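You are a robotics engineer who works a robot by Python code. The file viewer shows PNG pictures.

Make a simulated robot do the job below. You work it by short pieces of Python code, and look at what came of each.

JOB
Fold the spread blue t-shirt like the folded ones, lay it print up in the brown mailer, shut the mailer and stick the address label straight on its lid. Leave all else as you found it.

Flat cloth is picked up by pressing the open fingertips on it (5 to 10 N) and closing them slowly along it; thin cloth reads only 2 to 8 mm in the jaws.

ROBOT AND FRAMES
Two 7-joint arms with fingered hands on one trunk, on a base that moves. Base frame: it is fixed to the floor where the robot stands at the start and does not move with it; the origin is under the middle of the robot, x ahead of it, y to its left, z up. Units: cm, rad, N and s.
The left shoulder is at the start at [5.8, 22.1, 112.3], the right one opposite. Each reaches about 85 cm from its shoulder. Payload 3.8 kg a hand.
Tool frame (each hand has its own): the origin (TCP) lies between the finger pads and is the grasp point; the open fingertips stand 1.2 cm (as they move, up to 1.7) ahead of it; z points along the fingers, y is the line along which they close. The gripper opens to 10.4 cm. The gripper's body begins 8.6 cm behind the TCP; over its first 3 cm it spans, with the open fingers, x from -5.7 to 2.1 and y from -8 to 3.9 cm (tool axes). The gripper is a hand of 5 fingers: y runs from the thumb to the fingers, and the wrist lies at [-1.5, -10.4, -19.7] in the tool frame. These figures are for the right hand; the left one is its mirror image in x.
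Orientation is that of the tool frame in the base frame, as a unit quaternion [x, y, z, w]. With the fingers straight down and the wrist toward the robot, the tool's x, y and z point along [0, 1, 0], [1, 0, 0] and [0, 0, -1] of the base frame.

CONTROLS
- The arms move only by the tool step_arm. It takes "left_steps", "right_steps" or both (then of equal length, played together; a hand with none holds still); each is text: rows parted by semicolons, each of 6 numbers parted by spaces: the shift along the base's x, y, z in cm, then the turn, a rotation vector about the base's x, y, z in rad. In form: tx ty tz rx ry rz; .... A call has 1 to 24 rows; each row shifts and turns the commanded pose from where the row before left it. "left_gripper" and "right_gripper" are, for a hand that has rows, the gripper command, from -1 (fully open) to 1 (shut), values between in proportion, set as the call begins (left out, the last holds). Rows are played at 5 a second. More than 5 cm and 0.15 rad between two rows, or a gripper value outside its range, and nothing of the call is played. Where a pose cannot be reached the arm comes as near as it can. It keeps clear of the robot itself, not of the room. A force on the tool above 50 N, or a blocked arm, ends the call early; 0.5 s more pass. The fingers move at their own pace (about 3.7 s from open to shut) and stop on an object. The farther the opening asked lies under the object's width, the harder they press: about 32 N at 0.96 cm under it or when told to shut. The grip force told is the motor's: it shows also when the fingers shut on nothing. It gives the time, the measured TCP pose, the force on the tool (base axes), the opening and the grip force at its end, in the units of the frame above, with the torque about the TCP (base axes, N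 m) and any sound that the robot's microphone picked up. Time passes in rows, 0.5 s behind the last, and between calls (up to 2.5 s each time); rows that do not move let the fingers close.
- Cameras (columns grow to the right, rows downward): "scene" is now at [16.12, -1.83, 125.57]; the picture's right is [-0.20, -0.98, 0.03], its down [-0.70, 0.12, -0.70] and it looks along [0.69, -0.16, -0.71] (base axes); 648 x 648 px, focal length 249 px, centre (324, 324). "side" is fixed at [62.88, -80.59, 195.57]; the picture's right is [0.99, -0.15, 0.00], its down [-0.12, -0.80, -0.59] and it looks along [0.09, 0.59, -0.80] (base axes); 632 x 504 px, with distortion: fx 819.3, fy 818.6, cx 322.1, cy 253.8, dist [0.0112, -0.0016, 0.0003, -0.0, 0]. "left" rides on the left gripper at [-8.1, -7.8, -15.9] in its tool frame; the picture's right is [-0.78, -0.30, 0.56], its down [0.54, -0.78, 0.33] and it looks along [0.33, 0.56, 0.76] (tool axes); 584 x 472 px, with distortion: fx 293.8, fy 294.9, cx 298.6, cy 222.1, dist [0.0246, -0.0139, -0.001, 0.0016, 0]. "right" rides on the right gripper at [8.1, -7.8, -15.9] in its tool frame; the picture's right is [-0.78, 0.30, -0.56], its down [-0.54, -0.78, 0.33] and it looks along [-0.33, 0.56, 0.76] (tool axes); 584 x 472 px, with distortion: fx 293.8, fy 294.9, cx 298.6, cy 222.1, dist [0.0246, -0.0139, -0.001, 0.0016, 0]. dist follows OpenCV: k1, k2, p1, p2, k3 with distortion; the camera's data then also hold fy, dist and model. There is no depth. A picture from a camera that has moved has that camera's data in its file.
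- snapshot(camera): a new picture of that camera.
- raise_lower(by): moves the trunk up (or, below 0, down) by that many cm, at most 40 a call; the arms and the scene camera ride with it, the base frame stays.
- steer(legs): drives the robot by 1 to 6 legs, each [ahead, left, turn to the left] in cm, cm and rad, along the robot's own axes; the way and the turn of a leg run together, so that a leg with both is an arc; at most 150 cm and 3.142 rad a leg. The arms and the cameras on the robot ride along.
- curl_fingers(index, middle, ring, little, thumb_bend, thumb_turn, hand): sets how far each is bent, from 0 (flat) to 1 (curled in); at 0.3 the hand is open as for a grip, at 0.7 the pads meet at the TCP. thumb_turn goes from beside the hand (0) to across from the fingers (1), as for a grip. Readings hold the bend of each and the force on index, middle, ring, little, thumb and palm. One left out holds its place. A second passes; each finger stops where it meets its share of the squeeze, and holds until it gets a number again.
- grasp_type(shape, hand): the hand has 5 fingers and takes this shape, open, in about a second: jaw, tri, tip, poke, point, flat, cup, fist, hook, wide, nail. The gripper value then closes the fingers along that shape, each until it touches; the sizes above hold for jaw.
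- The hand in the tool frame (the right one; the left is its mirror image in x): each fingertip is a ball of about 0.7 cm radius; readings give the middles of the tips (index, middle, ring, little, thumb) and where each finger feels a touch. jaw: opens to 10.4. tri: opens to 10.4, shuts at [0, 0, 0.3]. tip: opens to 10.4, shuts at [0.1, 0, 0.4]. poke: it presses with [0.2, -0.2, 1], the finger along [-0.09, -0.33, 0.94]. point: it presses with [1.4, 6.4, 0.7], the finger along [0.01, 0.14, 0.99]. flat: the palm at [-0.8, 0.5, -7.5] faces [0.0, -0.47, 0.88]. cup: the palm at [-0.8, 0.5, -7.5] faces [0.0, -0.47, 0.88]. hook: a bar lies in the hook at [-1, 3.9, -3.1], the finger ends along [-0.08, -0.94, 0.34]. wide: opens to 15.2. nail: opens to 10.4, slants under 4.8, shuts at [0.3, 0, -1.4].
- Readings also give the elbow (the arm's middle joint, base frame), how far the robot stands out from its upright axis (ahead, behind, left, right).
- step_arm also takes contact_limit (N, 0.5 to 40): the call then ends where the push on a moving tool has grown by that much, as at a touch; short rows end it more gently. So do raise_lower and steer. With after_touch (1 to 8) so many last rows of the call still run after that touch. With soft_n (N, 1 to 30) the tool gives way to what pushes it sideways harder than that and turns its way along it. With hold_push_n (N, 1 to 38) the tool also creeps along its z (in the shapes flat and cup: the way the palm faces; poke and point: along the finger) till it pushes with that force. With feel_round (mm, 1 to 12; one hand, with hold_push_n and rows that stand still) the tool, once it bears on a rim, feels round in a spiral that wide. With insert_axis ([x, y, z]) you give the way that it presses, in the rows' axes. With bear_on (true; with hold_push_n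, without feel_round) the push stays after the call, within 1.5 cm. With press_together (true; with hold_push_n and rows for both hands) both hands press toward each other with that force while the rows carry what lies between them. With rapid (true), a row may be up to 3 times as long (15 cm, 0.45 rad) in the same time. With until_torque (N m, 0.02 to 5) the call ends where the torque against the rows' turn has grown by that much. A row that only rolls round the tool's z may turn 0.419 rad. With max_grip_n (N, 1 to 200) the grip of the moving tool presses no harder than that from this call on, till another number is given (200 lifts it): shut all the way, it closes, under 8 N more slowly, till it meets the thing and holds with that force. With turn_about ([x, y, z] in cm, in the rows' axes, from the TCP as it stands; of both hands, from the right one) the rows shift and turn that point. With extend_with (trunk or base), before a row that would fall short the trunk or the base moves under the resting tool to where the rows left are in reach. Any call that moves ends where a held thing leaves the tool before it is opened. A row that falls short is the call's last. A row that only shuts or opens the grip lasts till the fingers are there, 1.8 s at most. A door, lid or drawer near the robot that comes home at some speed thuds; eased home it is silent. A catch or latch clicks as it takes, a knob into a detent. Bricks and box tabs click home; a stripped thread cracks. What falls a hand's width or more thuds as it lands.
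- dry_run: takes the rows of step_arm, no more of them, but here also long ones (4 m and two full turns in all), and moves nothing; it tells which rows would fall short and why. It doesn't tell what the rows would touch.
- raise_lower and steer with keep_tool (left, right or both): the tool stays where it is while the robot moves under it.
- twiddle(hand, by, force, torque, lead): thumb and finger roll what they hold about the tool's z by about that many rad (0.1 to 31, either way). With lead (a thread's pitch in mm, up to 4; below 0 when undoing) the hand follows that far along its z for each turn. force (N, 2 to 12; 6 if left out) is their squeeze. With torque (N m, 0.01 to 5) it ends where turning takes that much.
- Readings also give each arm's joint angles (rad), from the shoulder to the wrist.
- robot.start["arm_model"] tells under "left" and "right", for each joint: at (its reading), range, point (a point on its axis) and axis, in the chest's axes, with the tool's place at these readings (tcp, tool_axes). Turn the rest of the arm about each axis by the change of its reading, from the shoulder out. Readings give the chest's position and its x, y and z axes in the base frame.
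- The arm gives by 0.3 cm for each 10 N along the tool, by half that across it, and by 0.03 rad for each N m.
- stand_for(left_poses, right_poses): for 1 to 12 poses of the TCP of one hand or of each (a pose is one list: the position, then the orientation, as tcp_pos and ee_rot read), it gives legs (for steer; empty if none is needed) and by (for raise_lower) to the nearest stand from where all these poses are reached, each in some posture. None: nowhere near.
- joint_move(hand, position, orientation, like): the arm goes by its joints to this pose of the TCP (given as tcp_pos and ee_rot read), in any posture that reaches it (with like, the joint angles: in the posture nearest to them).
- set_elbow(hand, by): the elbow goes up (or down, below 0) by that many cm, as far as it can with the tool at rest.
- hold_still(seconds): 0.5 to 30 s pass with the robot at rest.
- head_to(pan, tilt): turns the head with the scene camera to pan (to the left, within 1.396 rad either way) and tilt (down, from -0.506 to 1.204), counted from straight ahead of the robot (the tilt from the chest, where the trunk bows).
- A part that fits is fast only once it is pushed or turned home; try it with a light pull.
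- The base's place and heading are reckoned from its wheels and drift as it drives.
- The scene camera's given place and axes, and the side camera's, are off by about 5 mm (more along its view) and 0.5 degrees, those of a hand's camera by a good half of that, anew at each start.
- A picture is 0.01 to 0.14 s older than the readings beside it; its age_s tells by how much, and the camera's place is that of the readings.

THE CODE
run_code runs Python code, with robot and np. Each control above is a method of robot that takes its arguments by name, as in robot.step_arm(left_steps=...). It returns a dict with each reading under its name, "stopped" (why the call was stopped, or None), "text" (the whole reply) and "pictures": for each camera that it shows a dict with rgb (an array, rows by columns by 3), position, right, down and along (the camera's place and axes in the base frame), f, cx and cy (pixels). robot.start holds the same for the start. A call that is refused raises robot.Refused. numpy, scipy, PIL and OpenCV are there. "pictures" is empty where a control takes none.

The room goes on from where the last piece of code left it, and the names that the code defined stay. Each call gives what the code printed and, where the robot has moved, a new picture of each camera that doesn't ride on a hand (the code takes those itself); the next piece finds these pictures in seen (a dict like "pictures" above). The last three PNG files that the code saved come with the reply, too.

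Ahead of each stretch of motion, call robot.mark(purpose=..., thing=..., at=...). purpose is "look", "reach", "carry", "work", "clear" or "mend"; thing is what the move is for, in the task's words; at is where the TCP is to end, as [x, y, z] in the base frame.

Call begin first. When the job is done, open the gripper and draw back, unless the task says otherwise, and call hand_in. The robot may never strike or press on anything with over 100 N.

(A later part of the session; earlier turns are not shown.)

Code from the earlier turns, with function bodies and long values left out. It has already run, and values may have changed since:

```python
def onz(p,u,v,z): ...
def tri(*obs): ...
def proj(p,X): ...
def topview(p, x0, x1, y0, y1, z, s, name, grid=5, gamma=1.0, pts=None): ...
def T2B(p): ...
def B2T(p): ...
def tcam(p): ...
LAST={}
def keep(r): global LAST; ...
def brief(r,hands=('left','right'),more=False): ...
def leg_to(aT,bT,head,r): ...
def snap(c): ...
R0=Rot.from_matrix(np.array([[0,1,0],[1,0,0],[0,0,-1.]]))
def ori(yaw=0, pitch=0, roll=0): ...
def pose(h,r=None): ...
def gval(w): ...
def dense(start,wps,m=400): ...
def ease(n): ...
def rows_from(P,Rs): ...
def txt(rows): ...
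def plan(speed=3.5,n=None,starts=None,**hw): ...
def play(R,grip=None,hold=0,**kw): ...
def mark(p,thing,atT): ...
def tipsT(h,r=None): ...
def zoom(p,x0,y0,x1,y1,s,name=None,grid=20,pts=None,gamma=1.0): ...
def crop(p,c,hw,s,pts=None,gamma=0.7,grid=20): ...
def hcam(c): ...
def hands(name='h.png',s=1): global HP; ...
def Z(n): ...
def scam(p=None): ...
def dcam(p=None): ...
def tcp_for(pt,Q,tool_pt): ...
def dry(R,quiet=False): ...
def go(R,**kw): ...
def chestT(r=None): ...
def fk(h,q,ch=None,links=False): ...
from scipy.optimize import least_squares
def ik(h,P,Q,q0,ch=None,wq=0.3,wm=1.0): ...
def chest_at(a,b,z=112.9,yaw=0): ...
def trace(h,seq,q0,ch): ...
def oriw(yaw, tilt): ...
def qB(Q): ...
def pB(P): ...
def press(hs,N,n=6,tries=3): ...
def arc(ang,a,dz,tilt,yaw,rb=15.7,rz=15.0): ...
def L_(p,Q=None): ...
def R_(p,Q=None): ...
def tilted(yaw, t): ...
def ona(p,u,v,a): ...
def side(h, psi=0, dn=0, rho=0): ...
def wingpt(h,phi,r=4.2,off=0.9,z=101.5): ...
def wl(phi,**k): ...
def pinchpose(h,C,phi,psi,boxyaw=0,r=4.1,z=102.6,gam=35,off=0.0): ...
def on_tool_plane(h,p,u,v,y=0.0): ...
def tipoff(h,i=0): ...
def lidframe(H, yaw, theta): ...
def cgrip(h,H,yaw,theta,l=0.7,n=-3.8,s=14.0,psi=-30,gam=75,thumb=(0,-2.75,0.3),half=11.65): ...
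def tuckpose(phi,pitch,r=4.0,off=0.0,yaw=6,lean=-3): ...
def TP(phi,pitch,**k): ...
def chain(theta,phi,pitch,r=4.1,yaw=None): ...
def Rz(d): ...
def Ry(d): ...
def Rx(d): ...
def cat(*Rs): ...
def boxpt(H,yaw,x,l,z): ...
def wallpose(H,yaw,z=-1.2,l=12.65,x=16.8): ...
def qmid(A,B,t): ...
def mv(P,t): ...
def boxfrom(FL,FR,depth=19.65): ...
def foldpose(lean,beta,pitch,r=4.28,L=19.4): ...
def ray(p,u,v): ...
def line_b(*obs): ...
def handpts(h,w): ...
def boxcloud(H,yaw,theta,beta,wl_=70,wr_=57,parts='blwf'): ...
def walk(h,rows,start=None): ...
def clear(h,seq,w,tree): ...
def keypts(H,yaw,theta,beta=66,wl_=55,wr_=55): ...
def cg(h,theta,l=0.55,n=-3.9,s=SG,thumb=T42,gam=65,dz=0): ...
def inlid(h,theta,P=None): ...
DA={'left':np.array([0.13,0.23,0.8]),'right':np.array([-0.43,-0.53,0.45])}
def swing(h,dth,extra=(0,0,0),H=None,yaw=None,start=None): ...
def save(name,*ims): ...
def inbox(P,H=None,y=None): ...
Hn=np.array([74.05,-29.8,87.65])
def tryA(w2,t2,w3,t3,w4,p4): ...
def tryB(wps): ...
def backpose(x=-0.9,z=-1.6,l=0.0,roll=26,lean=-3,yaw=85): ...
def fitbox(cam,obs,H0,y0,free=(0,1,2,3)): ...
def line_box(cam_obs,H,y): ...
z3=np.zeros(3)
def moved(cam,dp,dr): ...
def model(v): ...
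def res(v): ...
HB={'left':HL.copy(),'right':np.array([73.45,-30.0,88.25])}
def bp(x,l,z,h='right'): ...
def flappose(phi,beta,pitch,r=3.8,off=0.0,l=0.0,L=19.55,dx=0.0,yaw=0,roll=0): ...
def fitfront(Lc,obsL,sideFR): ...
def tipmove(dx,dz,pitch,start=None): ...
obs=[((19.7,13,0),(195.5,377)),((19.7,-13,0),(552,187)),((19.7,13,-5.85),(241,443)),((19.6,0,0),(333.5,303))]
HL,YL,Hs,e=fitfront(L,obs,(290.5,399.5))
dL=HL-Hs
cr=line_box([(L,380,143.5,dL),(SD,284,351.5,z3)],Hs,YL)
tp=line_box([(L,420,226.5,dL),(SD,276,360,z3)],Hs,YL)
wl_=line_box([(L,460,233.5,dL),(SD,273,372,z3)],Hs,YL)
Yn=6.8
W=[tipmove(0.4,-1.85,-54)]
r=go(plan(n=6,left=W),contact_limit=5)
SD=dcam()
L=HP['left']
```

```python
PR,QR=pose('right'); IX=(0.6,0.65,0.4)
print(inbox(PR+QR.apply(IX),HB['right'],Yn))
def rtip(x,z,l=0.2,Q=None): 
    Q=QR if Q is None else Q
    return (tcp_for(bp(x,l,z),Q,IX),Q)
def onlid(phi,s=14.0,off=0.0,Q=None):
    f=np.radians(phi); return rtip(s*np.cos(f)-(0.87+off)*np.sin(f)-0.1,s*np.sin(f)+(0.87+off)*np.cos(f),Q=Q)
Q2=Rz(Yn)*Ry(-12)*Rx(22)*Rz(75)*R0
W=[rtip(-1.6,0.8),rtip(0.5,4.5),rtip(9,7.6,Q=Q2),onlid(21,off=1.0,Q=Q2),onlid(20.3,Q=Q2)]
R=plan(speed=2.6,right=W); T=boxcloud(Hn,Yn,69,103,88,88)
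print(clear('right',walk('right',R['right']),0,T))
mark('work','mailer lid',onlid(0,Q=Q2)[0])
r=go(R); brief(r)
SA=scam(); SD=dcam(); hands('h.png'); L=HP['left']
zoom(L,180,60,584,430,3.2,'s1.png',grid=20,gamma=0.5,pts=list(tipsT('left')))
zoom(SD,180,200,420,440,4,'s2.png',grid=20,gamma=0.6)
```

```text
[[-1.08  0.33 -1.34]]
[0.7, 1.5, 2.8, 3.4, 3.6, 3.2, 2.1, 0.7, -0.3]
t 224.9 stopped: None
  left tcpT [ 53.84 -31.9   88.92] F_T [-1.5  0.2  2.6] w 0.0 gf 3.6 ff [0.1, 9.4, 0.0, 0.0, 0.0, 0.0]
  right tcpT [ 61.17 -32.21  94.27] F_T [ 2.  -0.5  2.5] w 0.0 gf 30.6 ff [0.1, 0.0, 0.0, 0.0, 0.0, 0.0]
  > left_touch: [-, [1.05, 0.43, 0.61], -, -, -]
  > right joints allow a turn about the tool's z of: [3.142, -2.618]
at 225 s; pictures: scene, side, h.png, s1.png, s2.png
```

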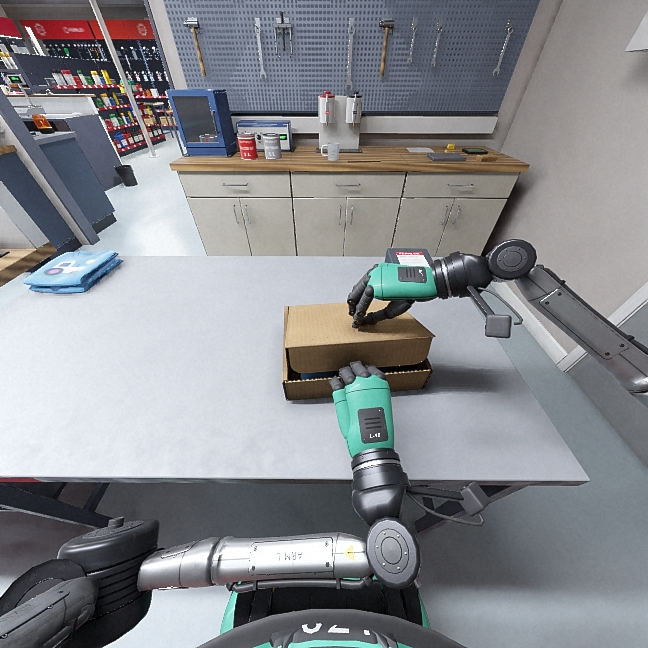

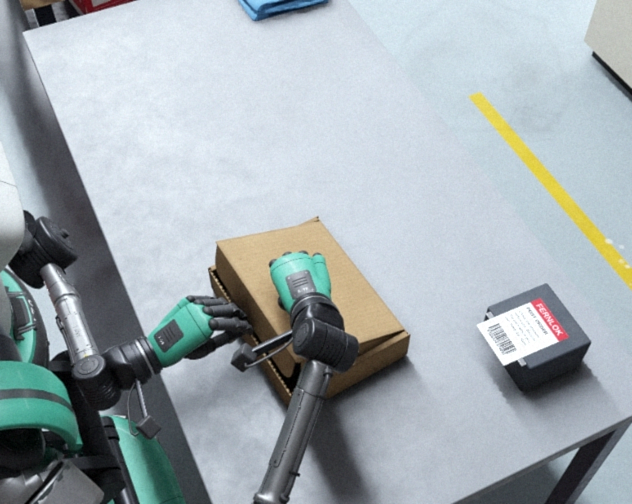

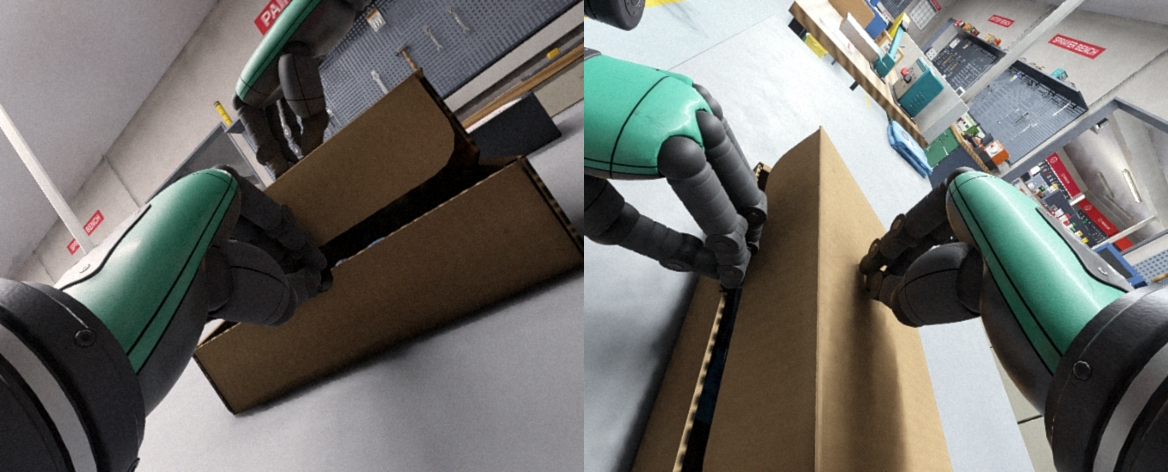

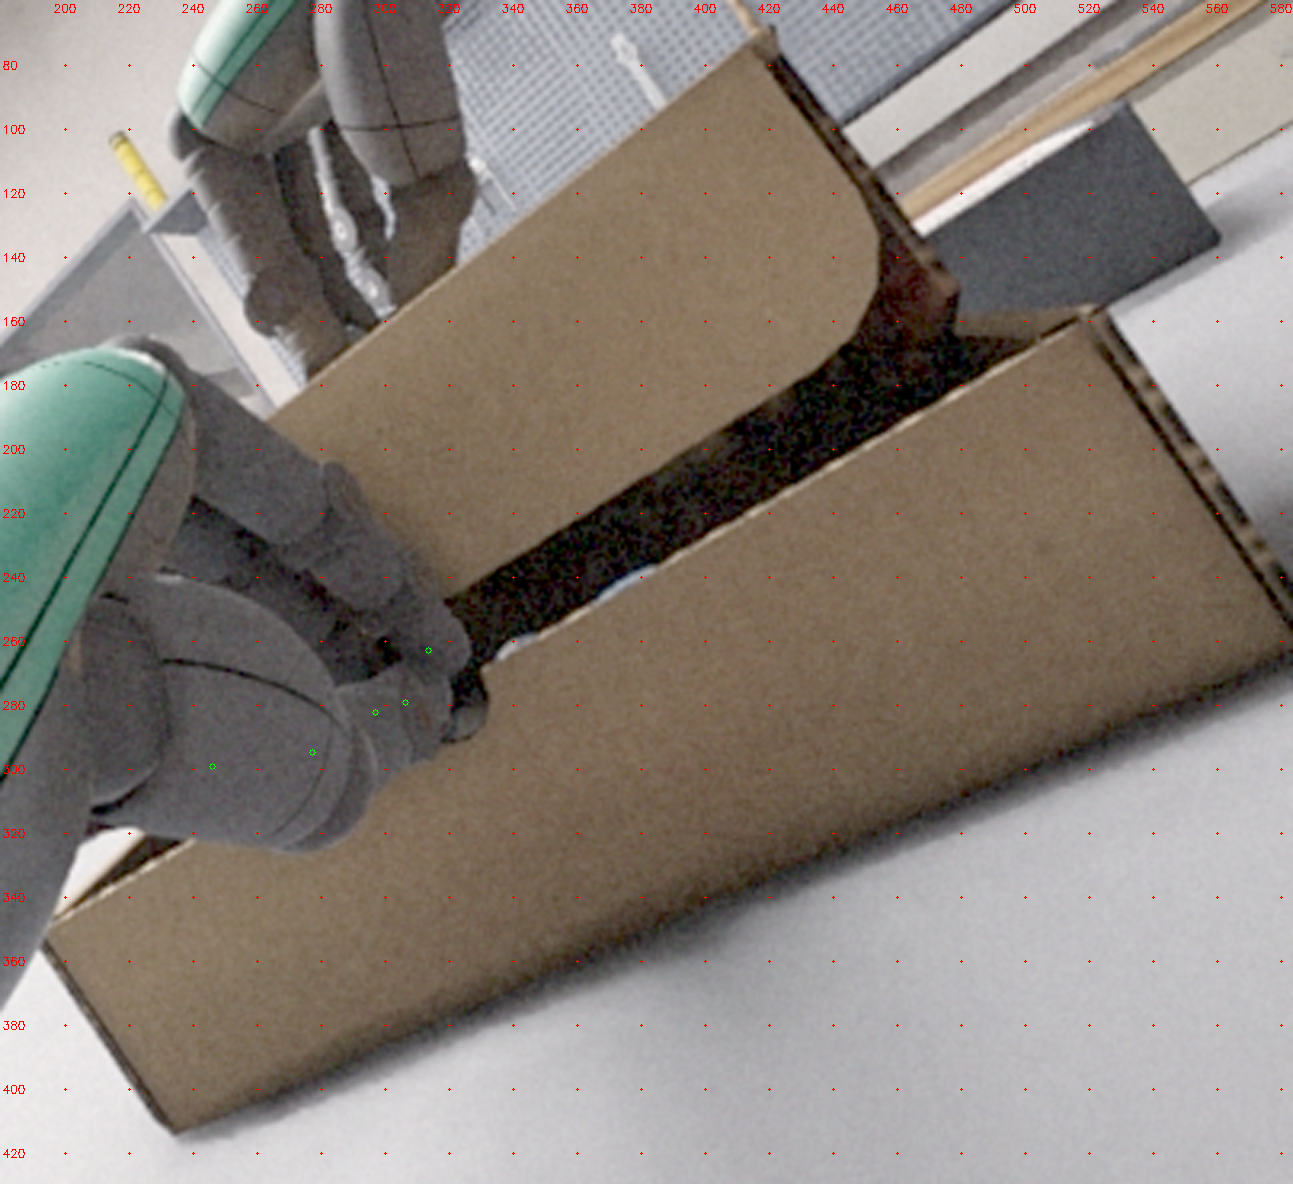

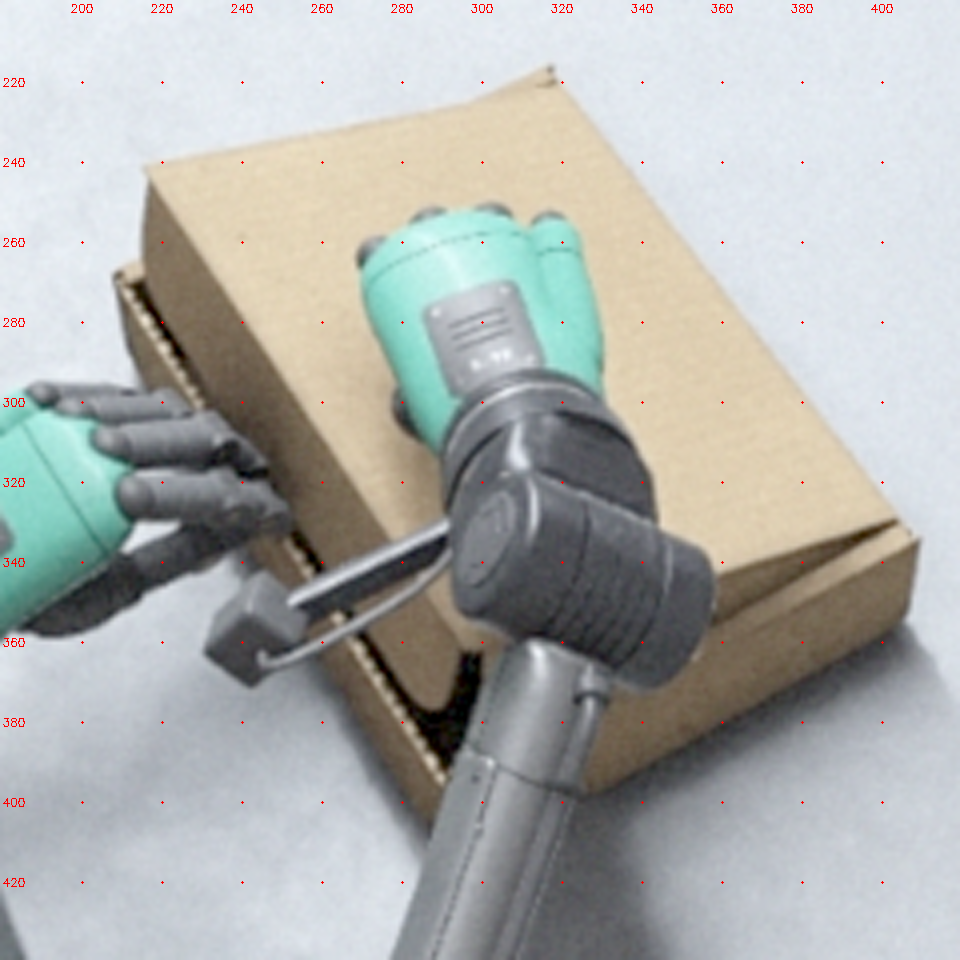

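```python
Rc_=HP['right']
zoom(Rc_,50,110,320,472,3.3,'s1.png',grid=20,gamma=0.6)
print(LAST['left_fingertips'],LAST['right_fingertips'])
```

```text
[[-0.6, 0.7, 0.35], [1.13, 0.2, 0.52], [2.67, -0.04, 0.12], [4.32, 0.26, -1.17], [0.11, -0.2, 0.01]] [[0.58, 0.42, 0.39], [-1.05, 0.4, 0.26], [-2.66, 0.42, 0.01], [-4.13, 0.58, -1.28], [-0.27, -0.21, 0.11]]
at 225 s; pictures: s1.png
```

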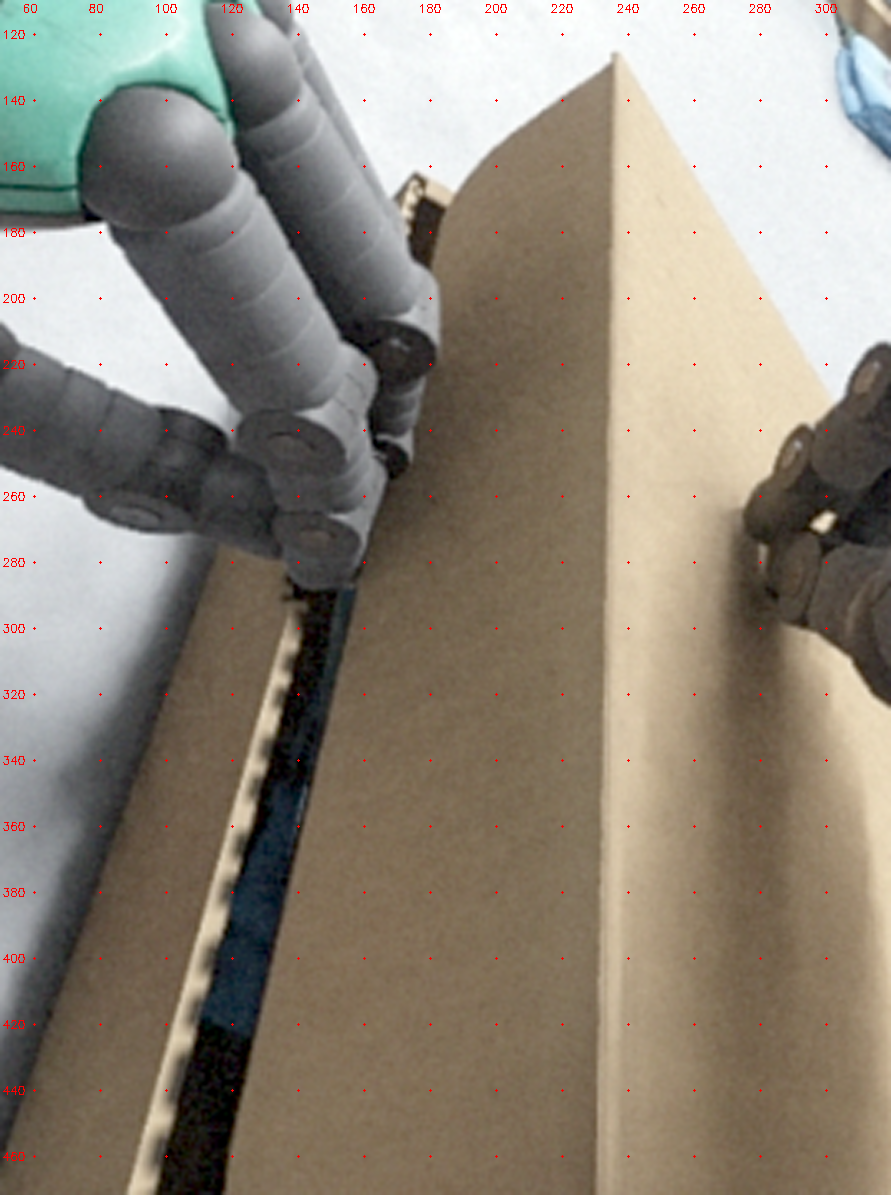

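```python
obs=[((19.7,13,0),(191,351)),((19.7,-13,0),(525,156.5)),((19.7,13,-5.85),(234,414))]
HL,YL,e=fitbox(L,obs,HB['left'],Yn); print(HL,YL,e)
# right camera: slide it so that the wall's top edge and the FL corner fit
def resR(v):
    H=np.array([v[0],v[1],HB['right'][2]]); a,b=proj(Rc_,[boxpt(H,v[2],19.55,l,0) for l in (-12,12)]); d=(b-a)/np.linalg.norm(b-a)
    r=[(q[0]-a[0])*d[1]-(q[1]-a[1])*d[0] for q in [(139,300),(114,390),(94,468)]]
    return r+list(proj(Rc_,boxpt(H,v[2],19.7,13,0))[0]-(175,162))
s=least_squares(resR,[73.9,-30,6.8]); HR_=np.array([s.x[0],s.x[1],HB['right'][2]]); YR=s.x[2]; print(HR_,YR,s.fun.round(1))
def lb(obs):
    A=[];B=[]
    for p,u,v,H,y in obs:
        o,d=ray(p,u,v); o=inbox(o,H,y)[0]; d=Rz(-y).apply(d); d[0]*=-1
        n=np.array([-d[2],d[0]]); n/=np.linalg.norm(n); A.append(n); B.append(n@o[[0,2]])
    return np.linalg.lstsq(np.array(A),np.array(B),rcond=None)[0].round(2)
print('cam R',inbox(Rc_['position'],HR_,YR))
print('tip',lb([(L,380,209,HL,YL),(Rc_,139,370,HR_,YR)]),'crease',lb([(L,340,132,HL,YL),(Rc_,232,360,HR_,YR)]),'wall',lb([(L,420,215,HL,YL),(Rc_,114,390,HR_,YR)]))
print(inbox(tipsT('left'),HL,YL)); print(inbox(tipsT('right'),HR_,YR))
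```

```text
[ 73.86060412 -30.28591944  88.3325435 ] 5.718343149722252 [ 1.2  1.6 -0.  -0.3 -1.2 -1. ]
[ 73.69362528 -30.45163692  88.25      ] 6.800778390460376 [ 0.1  0.6 -0.5 -0.2 -0.1]
cam R [[ 24.94 -11.32  16.26]]
tip [19.17  1.57] crease [17.99  6.95] wall [19.5  0.1]
[[19.38 -0.2   0.95]
 [19.57  1.53  0.45]
 [20.07  3.06  0.49]
 [20.99  4.68  1.49]
 [20.2   0.49  0.42]]
[[13.05  0.4   5.78]
 [11.51 -0.06  6.07]
 [10.   -0.52  6.49]
 [ 8.82 -1.23  7.88]
 [12.4  -0.47  5.86]]
at 225 s; pictures: none, as the robot has not moved
```

```python
HB['right']=HR_.copy(); Yn=6.6
PR,QR=pose('right'); PL,QL=pose('left')
Rl=plan(n=3,left=[(PL+Rz(Yn).apply([0.7,0,0.5]),QL)])['left']
Rr_=plan(n=8,right=[(PR+Rz(Yn).apply([-0.2,0,-0.7]),QR),(PR+Rz(Yn).apply([-0.55,0,-2.15]),QR)])['right']
R={'left':np.vstack([Rl,np.zeros((5,6))]),'right':Rr_}
r=go(R,contact_limit=12); brief(r)
SA=scam(); SD=dcam(); hands('h.png'); L=HP['left']; Rc_=HP['right']
zoom(Rc_,50,110,320,472,3.3,'s1.png',grid=20,gamma=0.6)
```

```text
t 226.4 stopped: stopped in row 5 (right hand): the force on the tool changed by as much as was asked; the commanded pose now lies on the row's line, as far along as the tool got
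  left tcpT [ 54.37 -31.79  88.94] F_T [-3.5  0.  -0.1] w 0.0 gf 3.6 ff [4.9, 2.1, 0.1, 0.0, 0.0, 0.0]
  right tcpT [ 61.18 -32.22  94.06] F_T [3.3 0.7 3.5] w 0.0 gf 2.6 ff [5.9, 0.1, 0.1, 0.0, 0.0, 0.0]
  > left_touch: [[-0.4, 0.7, 0.48], [1.32, 1.84, 0.13], -, -, -]
  > right_touch: [[0.88, 0.33, 0.76], -, -, -, -]
  > left joints allow a turn about the tool's z of: [4.712, -0.873]
  > right joints allow a turn about the tool's z of: [3.142, -2.618]
  > stopped in row 5 (right hand): the force on the tool changed by as much as was asked; the commanded pose now lies on the row's line, as far along as the tool got
at 226 s; pictures: scene, side, h.png, s1.png
```

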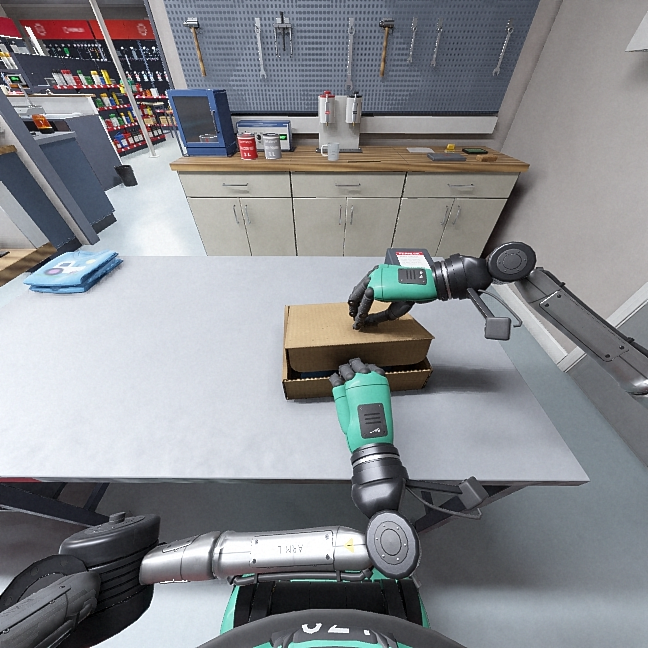

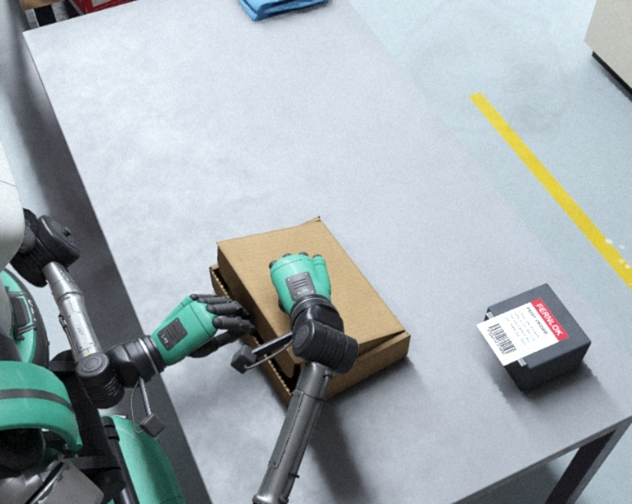

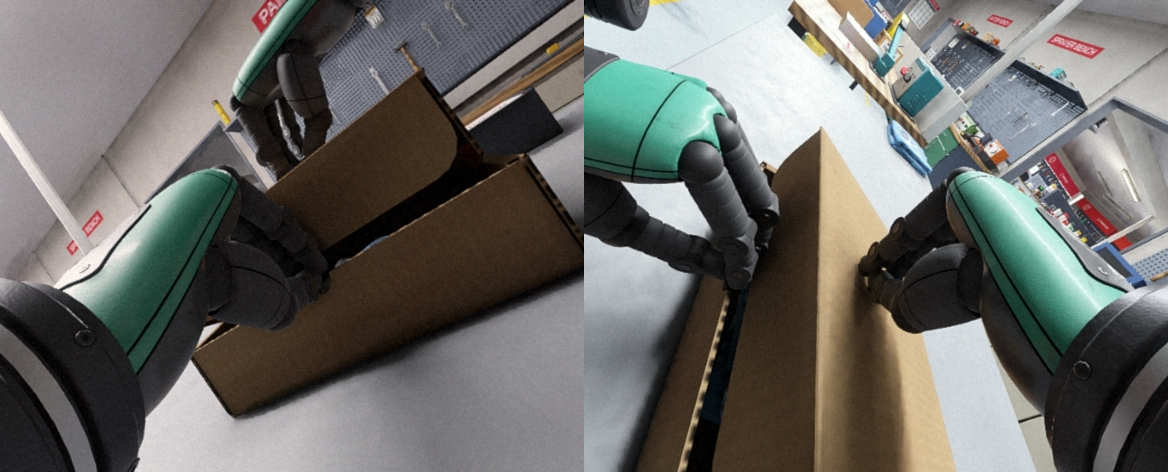

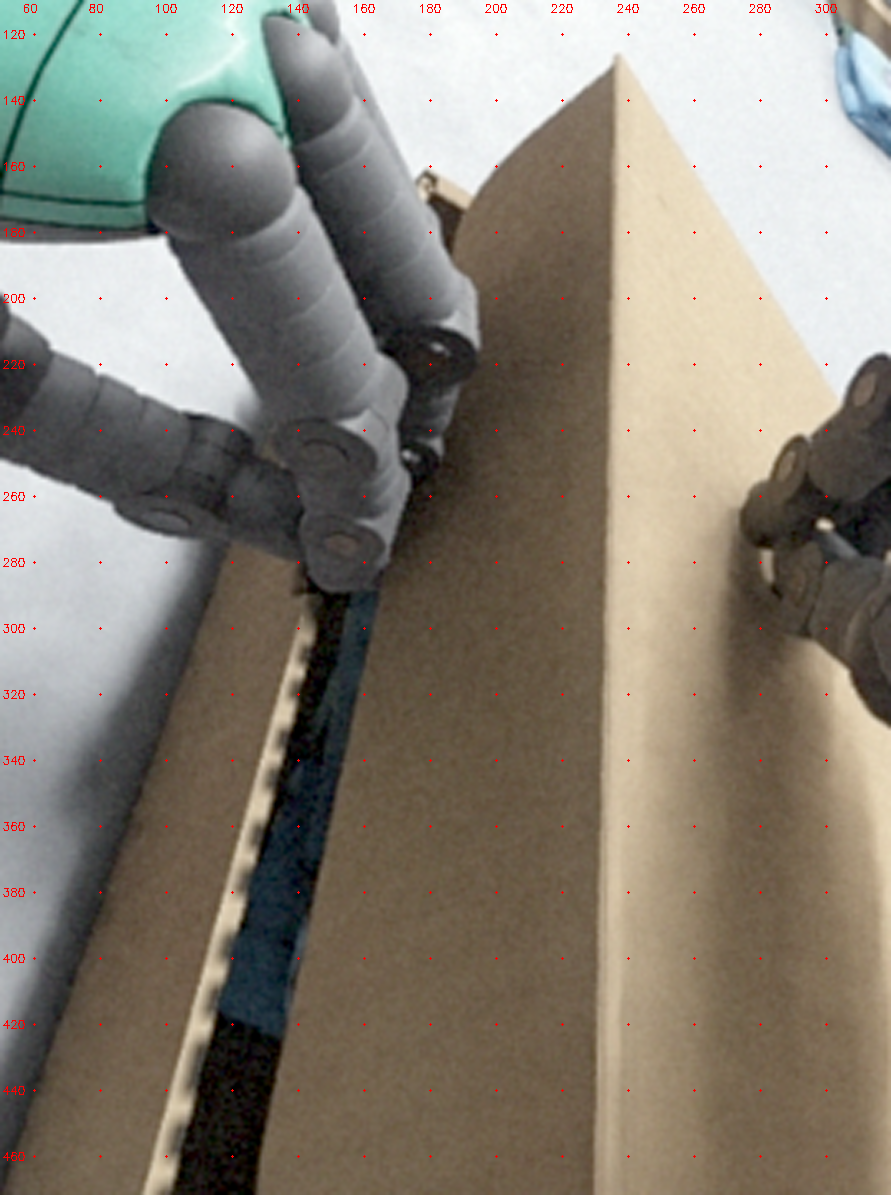

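```python
PR,QR=pose('right'); PL,QL=pose('left')
R=plan(n=8,left=[tipmove(-0.1,0.9,-54),tipmove(0.0,0.8,-55)],right=[(PR+Rz(Yn).apply([-0.15,0,-0.5]),QR),(PR+Rz(Yn).apply([-0.45,0,-1.9]),QR)])
r=go(R,contact_limit=22); brief(r)
SA=scam(); SD=dcam(); hands('h.png'); L=HP['left']; Rc_=HP['right']
zoom(Rc_,50,110,320,472,3.3,'s1.png',grid=20,gamma=0.6)
```

```text
t 228.6 stopped: None
  left tcpT [ 54.47 -31.78  89.83] F_T [-0.7 -0.1  0.6] w 0.0 gf 12.6 ff [1.0, 0.0, 0.1, 0.0, 0.1, 0.1]
  right tcpT [ 60.64 -32.19  91.98] F_T [ 0.1 -0.2  0.3] w 0.0 gf 6.4 ff [0.0, 0.0, 0.0, 0.1, 0.0, 0.0]
  > left_touch: [[-0.29, 0.57, 0.9], -, -, -, -]
  > left joints allow a turn about the tool's z of: [4.887, -0.873]
  > right joints allow a turn about the tool's z of: [3.142, -2.618]
at 229 s; pictures: scene, side, h.png, s1.png
```

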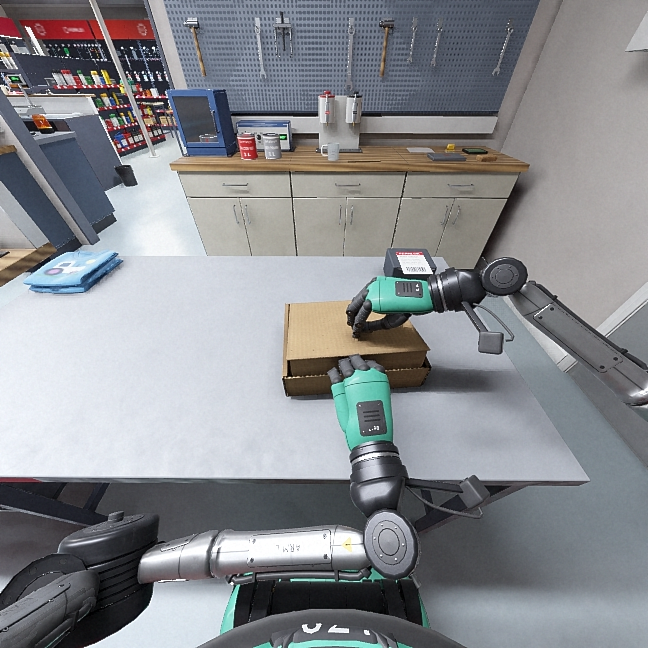

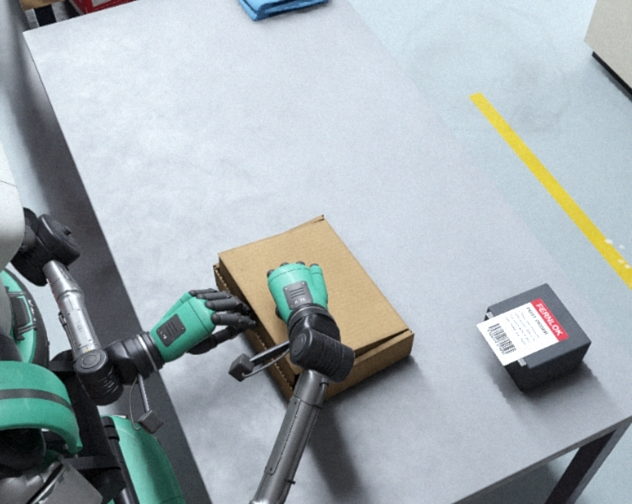

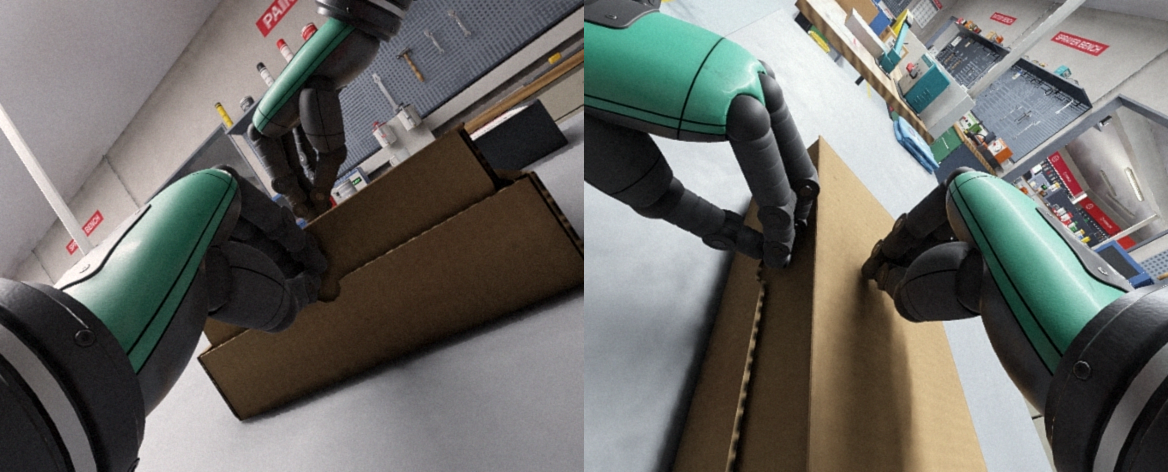

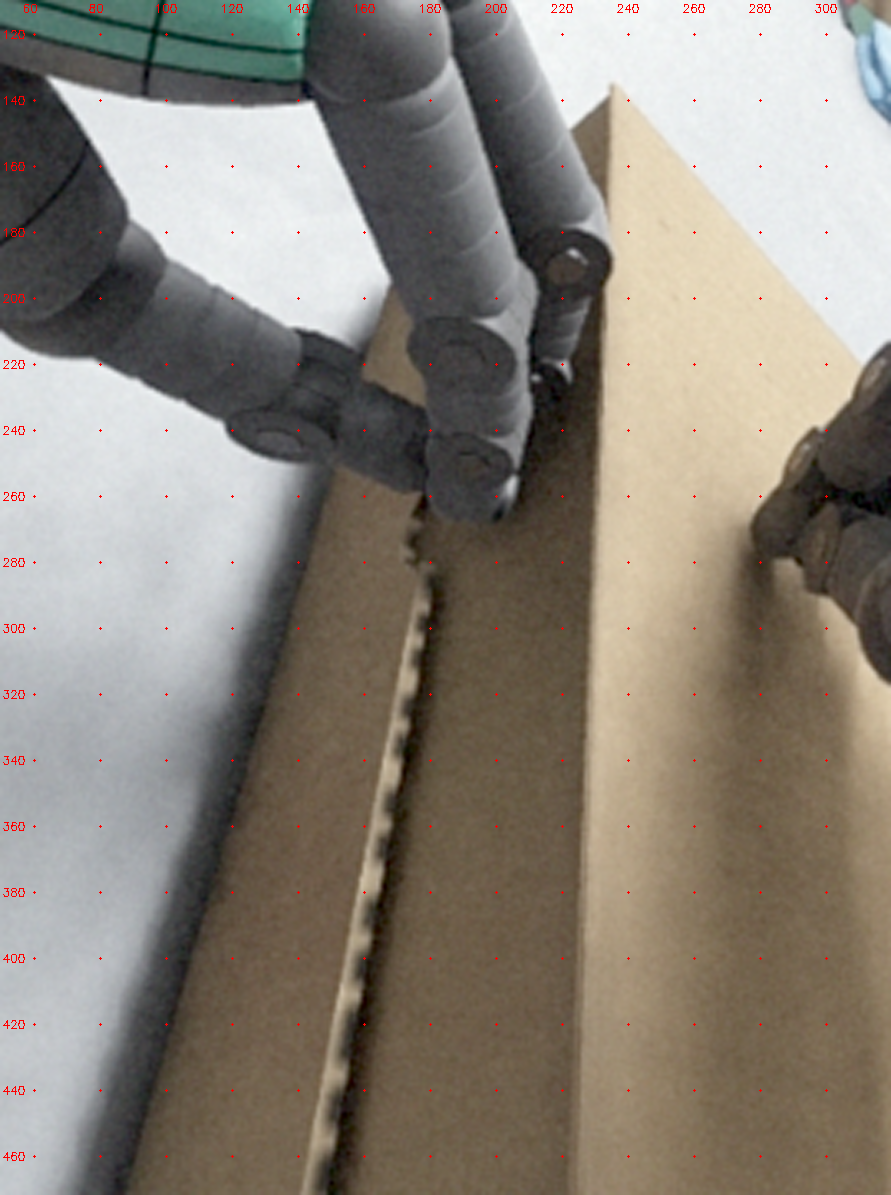

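```python
PR,QR=pose('right'); PL,QL=pose('left')
Rl=plan(n=4,left=[tipmove(1.2,0.4,-55)])['left']
Rr_=plan(n=10,right=[(PR+Rz(Yn).apply([-0.25,0,-1.6]),QR),(PR+Rz(Yn).apply([-0.35,0,-4.0]),QR)])['right']
R={'left':np.vstack([Rl,np.zeros((6,6))]),'right':Rr_}
mark('work','mailer lid',PR+[-0.35,0,-3.0])
r=go(R,contact_limit=15); brief(r)
SA=scam(); SD=dcam(); hands('h.png'); L=HP['left']; Rc_=HP['right']
zoom(SD,190,190,610,430,3,'s2.png',grid=20,gamma=0.7)
```

```text
t 231.8 stopped: None
  left tcpT [ 53.35 -31.95  90.17] F_T [ 0.2 -0.3  0.4] w 0.0 gf 2.6 ff [0.1, 0.0, 0.0, 0.0, 0.0, 0.1]
  right tcpT [ 60.3  -32.17  88.6 ] F_T [-1.8 -0.4 11.6] w 0.0 gf 3.4 ff [19.5, 0.0, 0.0, 0.1, 0.0, 0.0]
  > right_touch: [[1.12, 0.2, 0.59], -, -, -, -]
  > left joints allow a turn about the tool's z of: [4.712, -0.873]
  > right joints allow a turn about the tool's z of: [2.269, -2.618]
at 232 s; pictures: scene, side, h.png, s2.png
```

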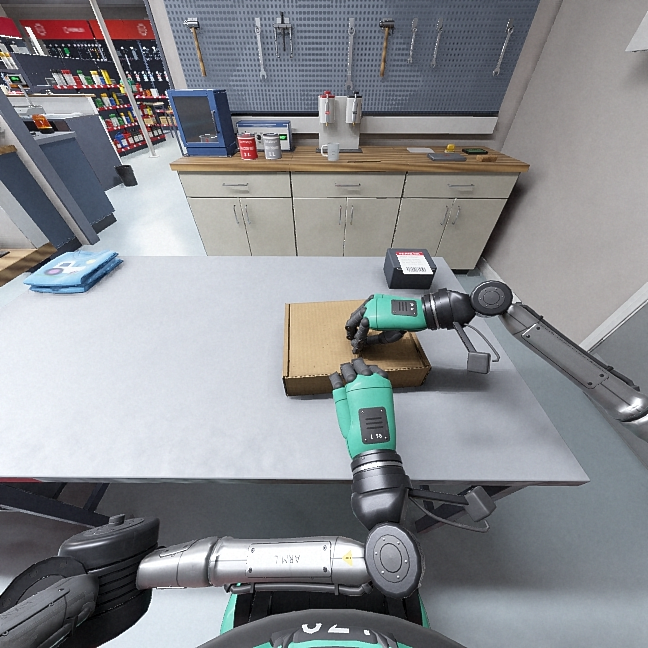

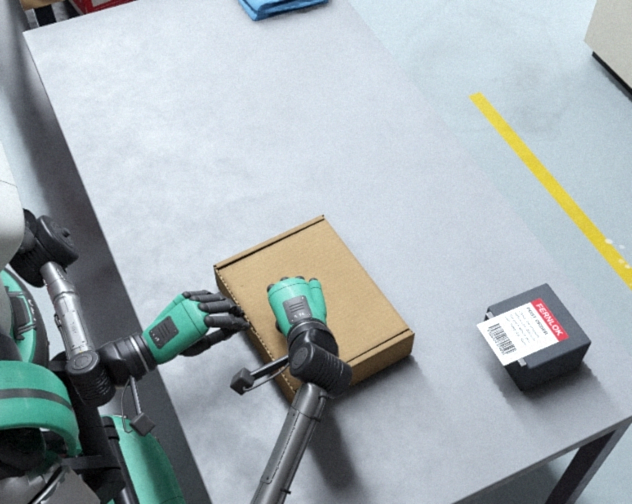

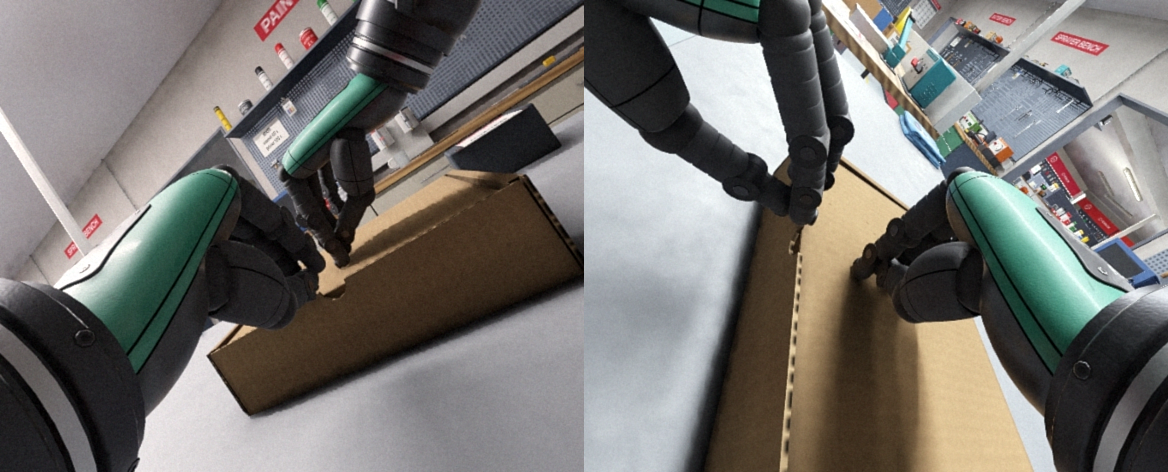

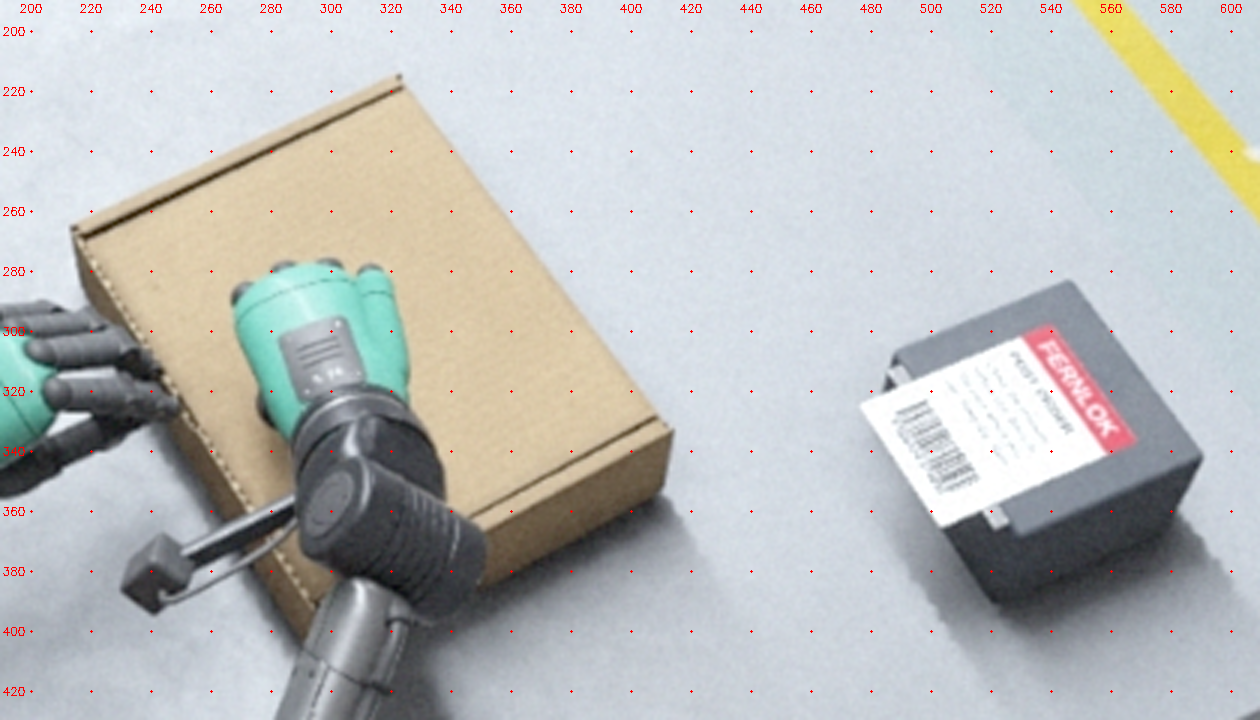

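```python
zoom(SA,375,238,445,298,14,'s1.png',grid=10,gamma=0.8)
zoom(SD,465,275,600,400,8,'s2.png',grid=10,gamma=0.8)
```

```text
at 232 s; pictures: s1.png, s2.png
```

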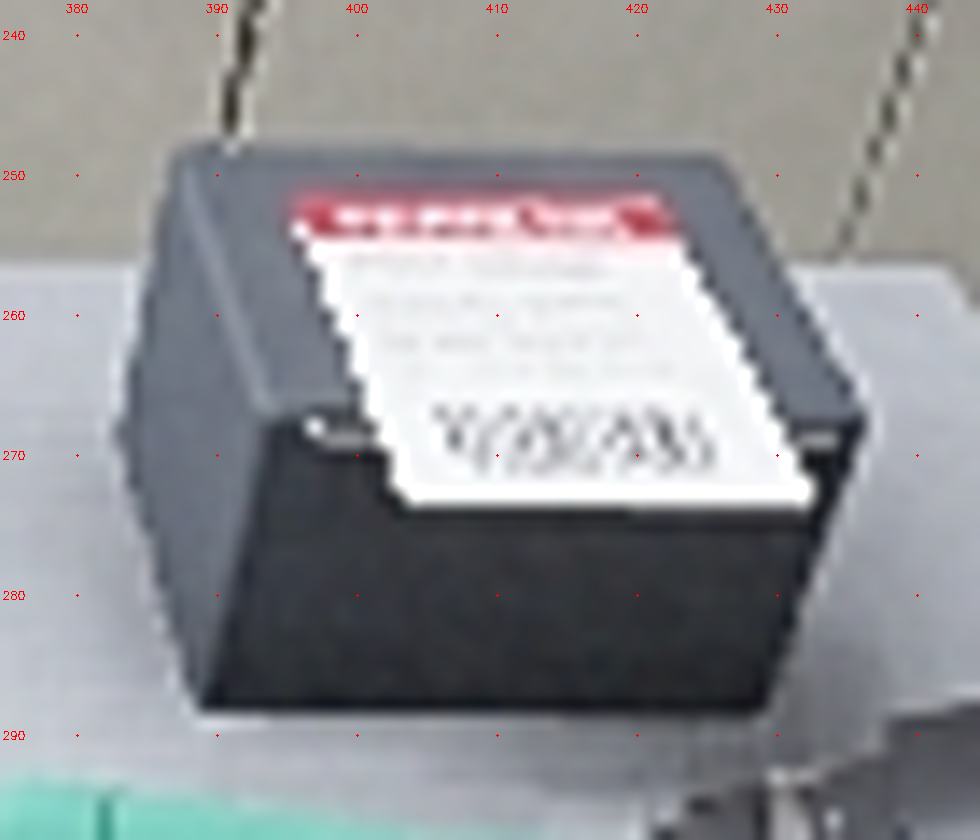

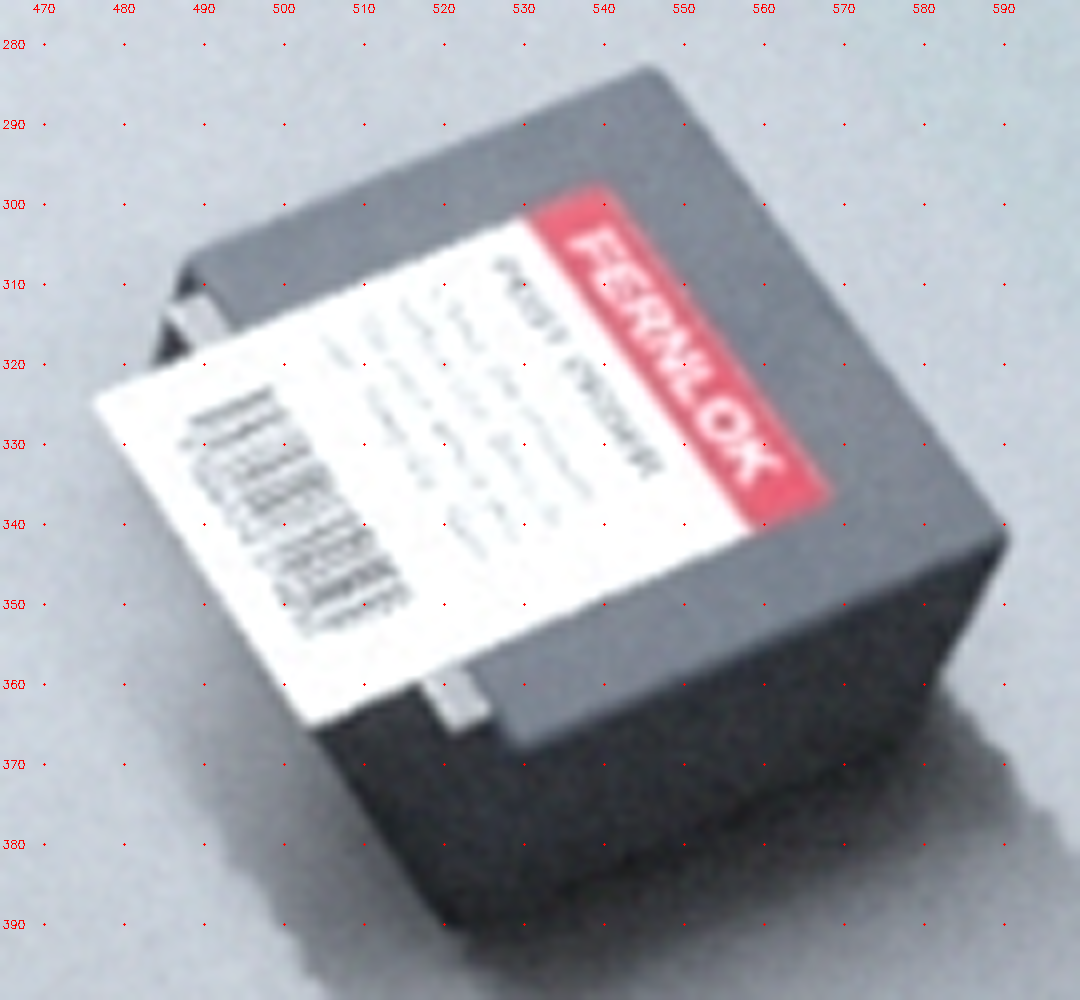

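```python
LB={}
for nm,o in dict(nL=((SA,403.3,273.6),(SD,475.7,324.3)),nR=((SA,433,273.6),(SD,502.8,365.7)),fL=((SA,395,251.3),(SD,539.7,297.3)),fR=((SA,422,251.5),(SD,568.8,336)),
   dL=((SA,393.5,267),(SD,487.8,306.5)),dR=((SA,436.5,267),(SD,529.5,368.5)),dRb=((SA,429.3,288.5),(SD,521.5,391.5)),dfR=((SA,426,248.5),(SD,591,341.5))).items():
    LB[nm]=tri(*o)[0]; print(nm,tri(*o))
for nm,uv in dict(nL=(475.7,324.3),nR=(502.8,365.7),fL=(539.7,297.3),fR=(568.8,336),barL=(489.5,311),barR=(525.5,363.5),barR2=(521,366.5)).items(): print(nm,onz(SD,*uv,90.3).round(2))
for nm,uv in dict(FL=(213,266),BL=(323,214),BR=(414,333.5)).items(): print(nm,onz(SD,*uv,87.65).round(2))
print(onz(SA,282.5,378,87.65),onz(SA,431,365.5,87.65))
```

```text
nL (array([ 85.97, -46.12,  88.41]), [0.22, 0.22])
nR (array([ 85.85, -53.8 ,  88.47]), [0.19, 0.19])
fL (array([ 97.3 , -46.2 ,  88.69]), [0.19, 0.19])
fR (array([ 97.15, -53.93,  88.82]), [0.31, 0.31])
dL (array([ 89.28, -44.2 ,  88.39]), [0.26, 0.26])
dR (array([ 89.14, -55.79,  88.42]), [0.17, 0.17])
dRb (array([ 89.28, -55.97,  81.27]), [0.22, 0.22])
dfR (array([ 99.77, -55.96,  88.43]), [0.33, 0.33])
nL [ 85.29 -46.8   90.3 ]
nR [ 85.18 -54.37  90.3 ]
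fL [ 96.55 -46.77  90.3 ]
fR [ 96.58 -54.25  90.3 ]
barL [ 88.37 -45.67  90.3 ]
barR [ 88.31 -55.43  90.3 ]
barR2 [ 87.46 -55.57  90.3 ]
FL [ 54.21 -18.56  87.65]
BL [ 74.63 -16.26  87.65]
BR [ 77.24 -43.06  87.65]
[ 54.30904002 -18.5898218   87.65      ] [ 57.00421233 -44.85277213  87.65      ]
at 232 s; pictures: none, as the robot has not moved
```

```python
P,Q,pts,axs=fk('right',np.array(LAST['right_joint angles']),None,True)
print(pts[5],axs[5],pts[6],P,pose('right')[0])
ln=[pts[5]+axs[5]*t-DA['right'] for t in range(-10,11,2)]
a=zoom(SD,250,310,390,430,6,grid=20,pts=ln); b=zoom(SA,420,250,560,370,6,grid=20,pts=ln); save('s1.png',a,b)
print(proj(SD,ln).round(0).tolist())
P,Q,pts,axs=fk('left',np.array(LAST['left_joint angles']),None,True)
ln=[pts[5]+axs[5]*t-DA['left'] for t in range(-10,11,2)]; print(pts[5],axs[5])
a=zoom(SD,40,310,180,450,6,grid=20,pts=ln); save('s2.png',a); print(proj(SD,ln).round(0).tolist())
```

```text
[ 58.08579101 -49.80488264 102.2202345 ] [ 0.62318123 -0.45650624 -0.63501748] [ 58.97379958 -45.02287359  99.64474809] [ 60.29272725 -32.14592136  88.65505151] [ 60.29629072 -32.16983409  88.6       ]
[[255.0, 332.0], [268.0, 339.0], [281.0, 347.0], [294.0, 354.0], [306.0, 361.0], [318.0, 368.0], [330.0, 375.0], [341.0, 382.0], [353.0, 388.0], [364.0, 395.0], [376.0, 402.0]]
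[ 31.17107476 -32.83885657  92.98730043] [ 0.0671776  -0.32449332 -0.94349947]
[[60.0, 330.0], [66.0, 341.0], [72.0, 351.0], [78.0, 362.0], [83.0, 372.0], [89.0, 382.0], [94.0, 391.0], [99.0, 401.0], [104.0, 410.0], [109.0, 419.0], [114.0, 428.0]]
at 232 s; pictures: s1.png, s2.png
```

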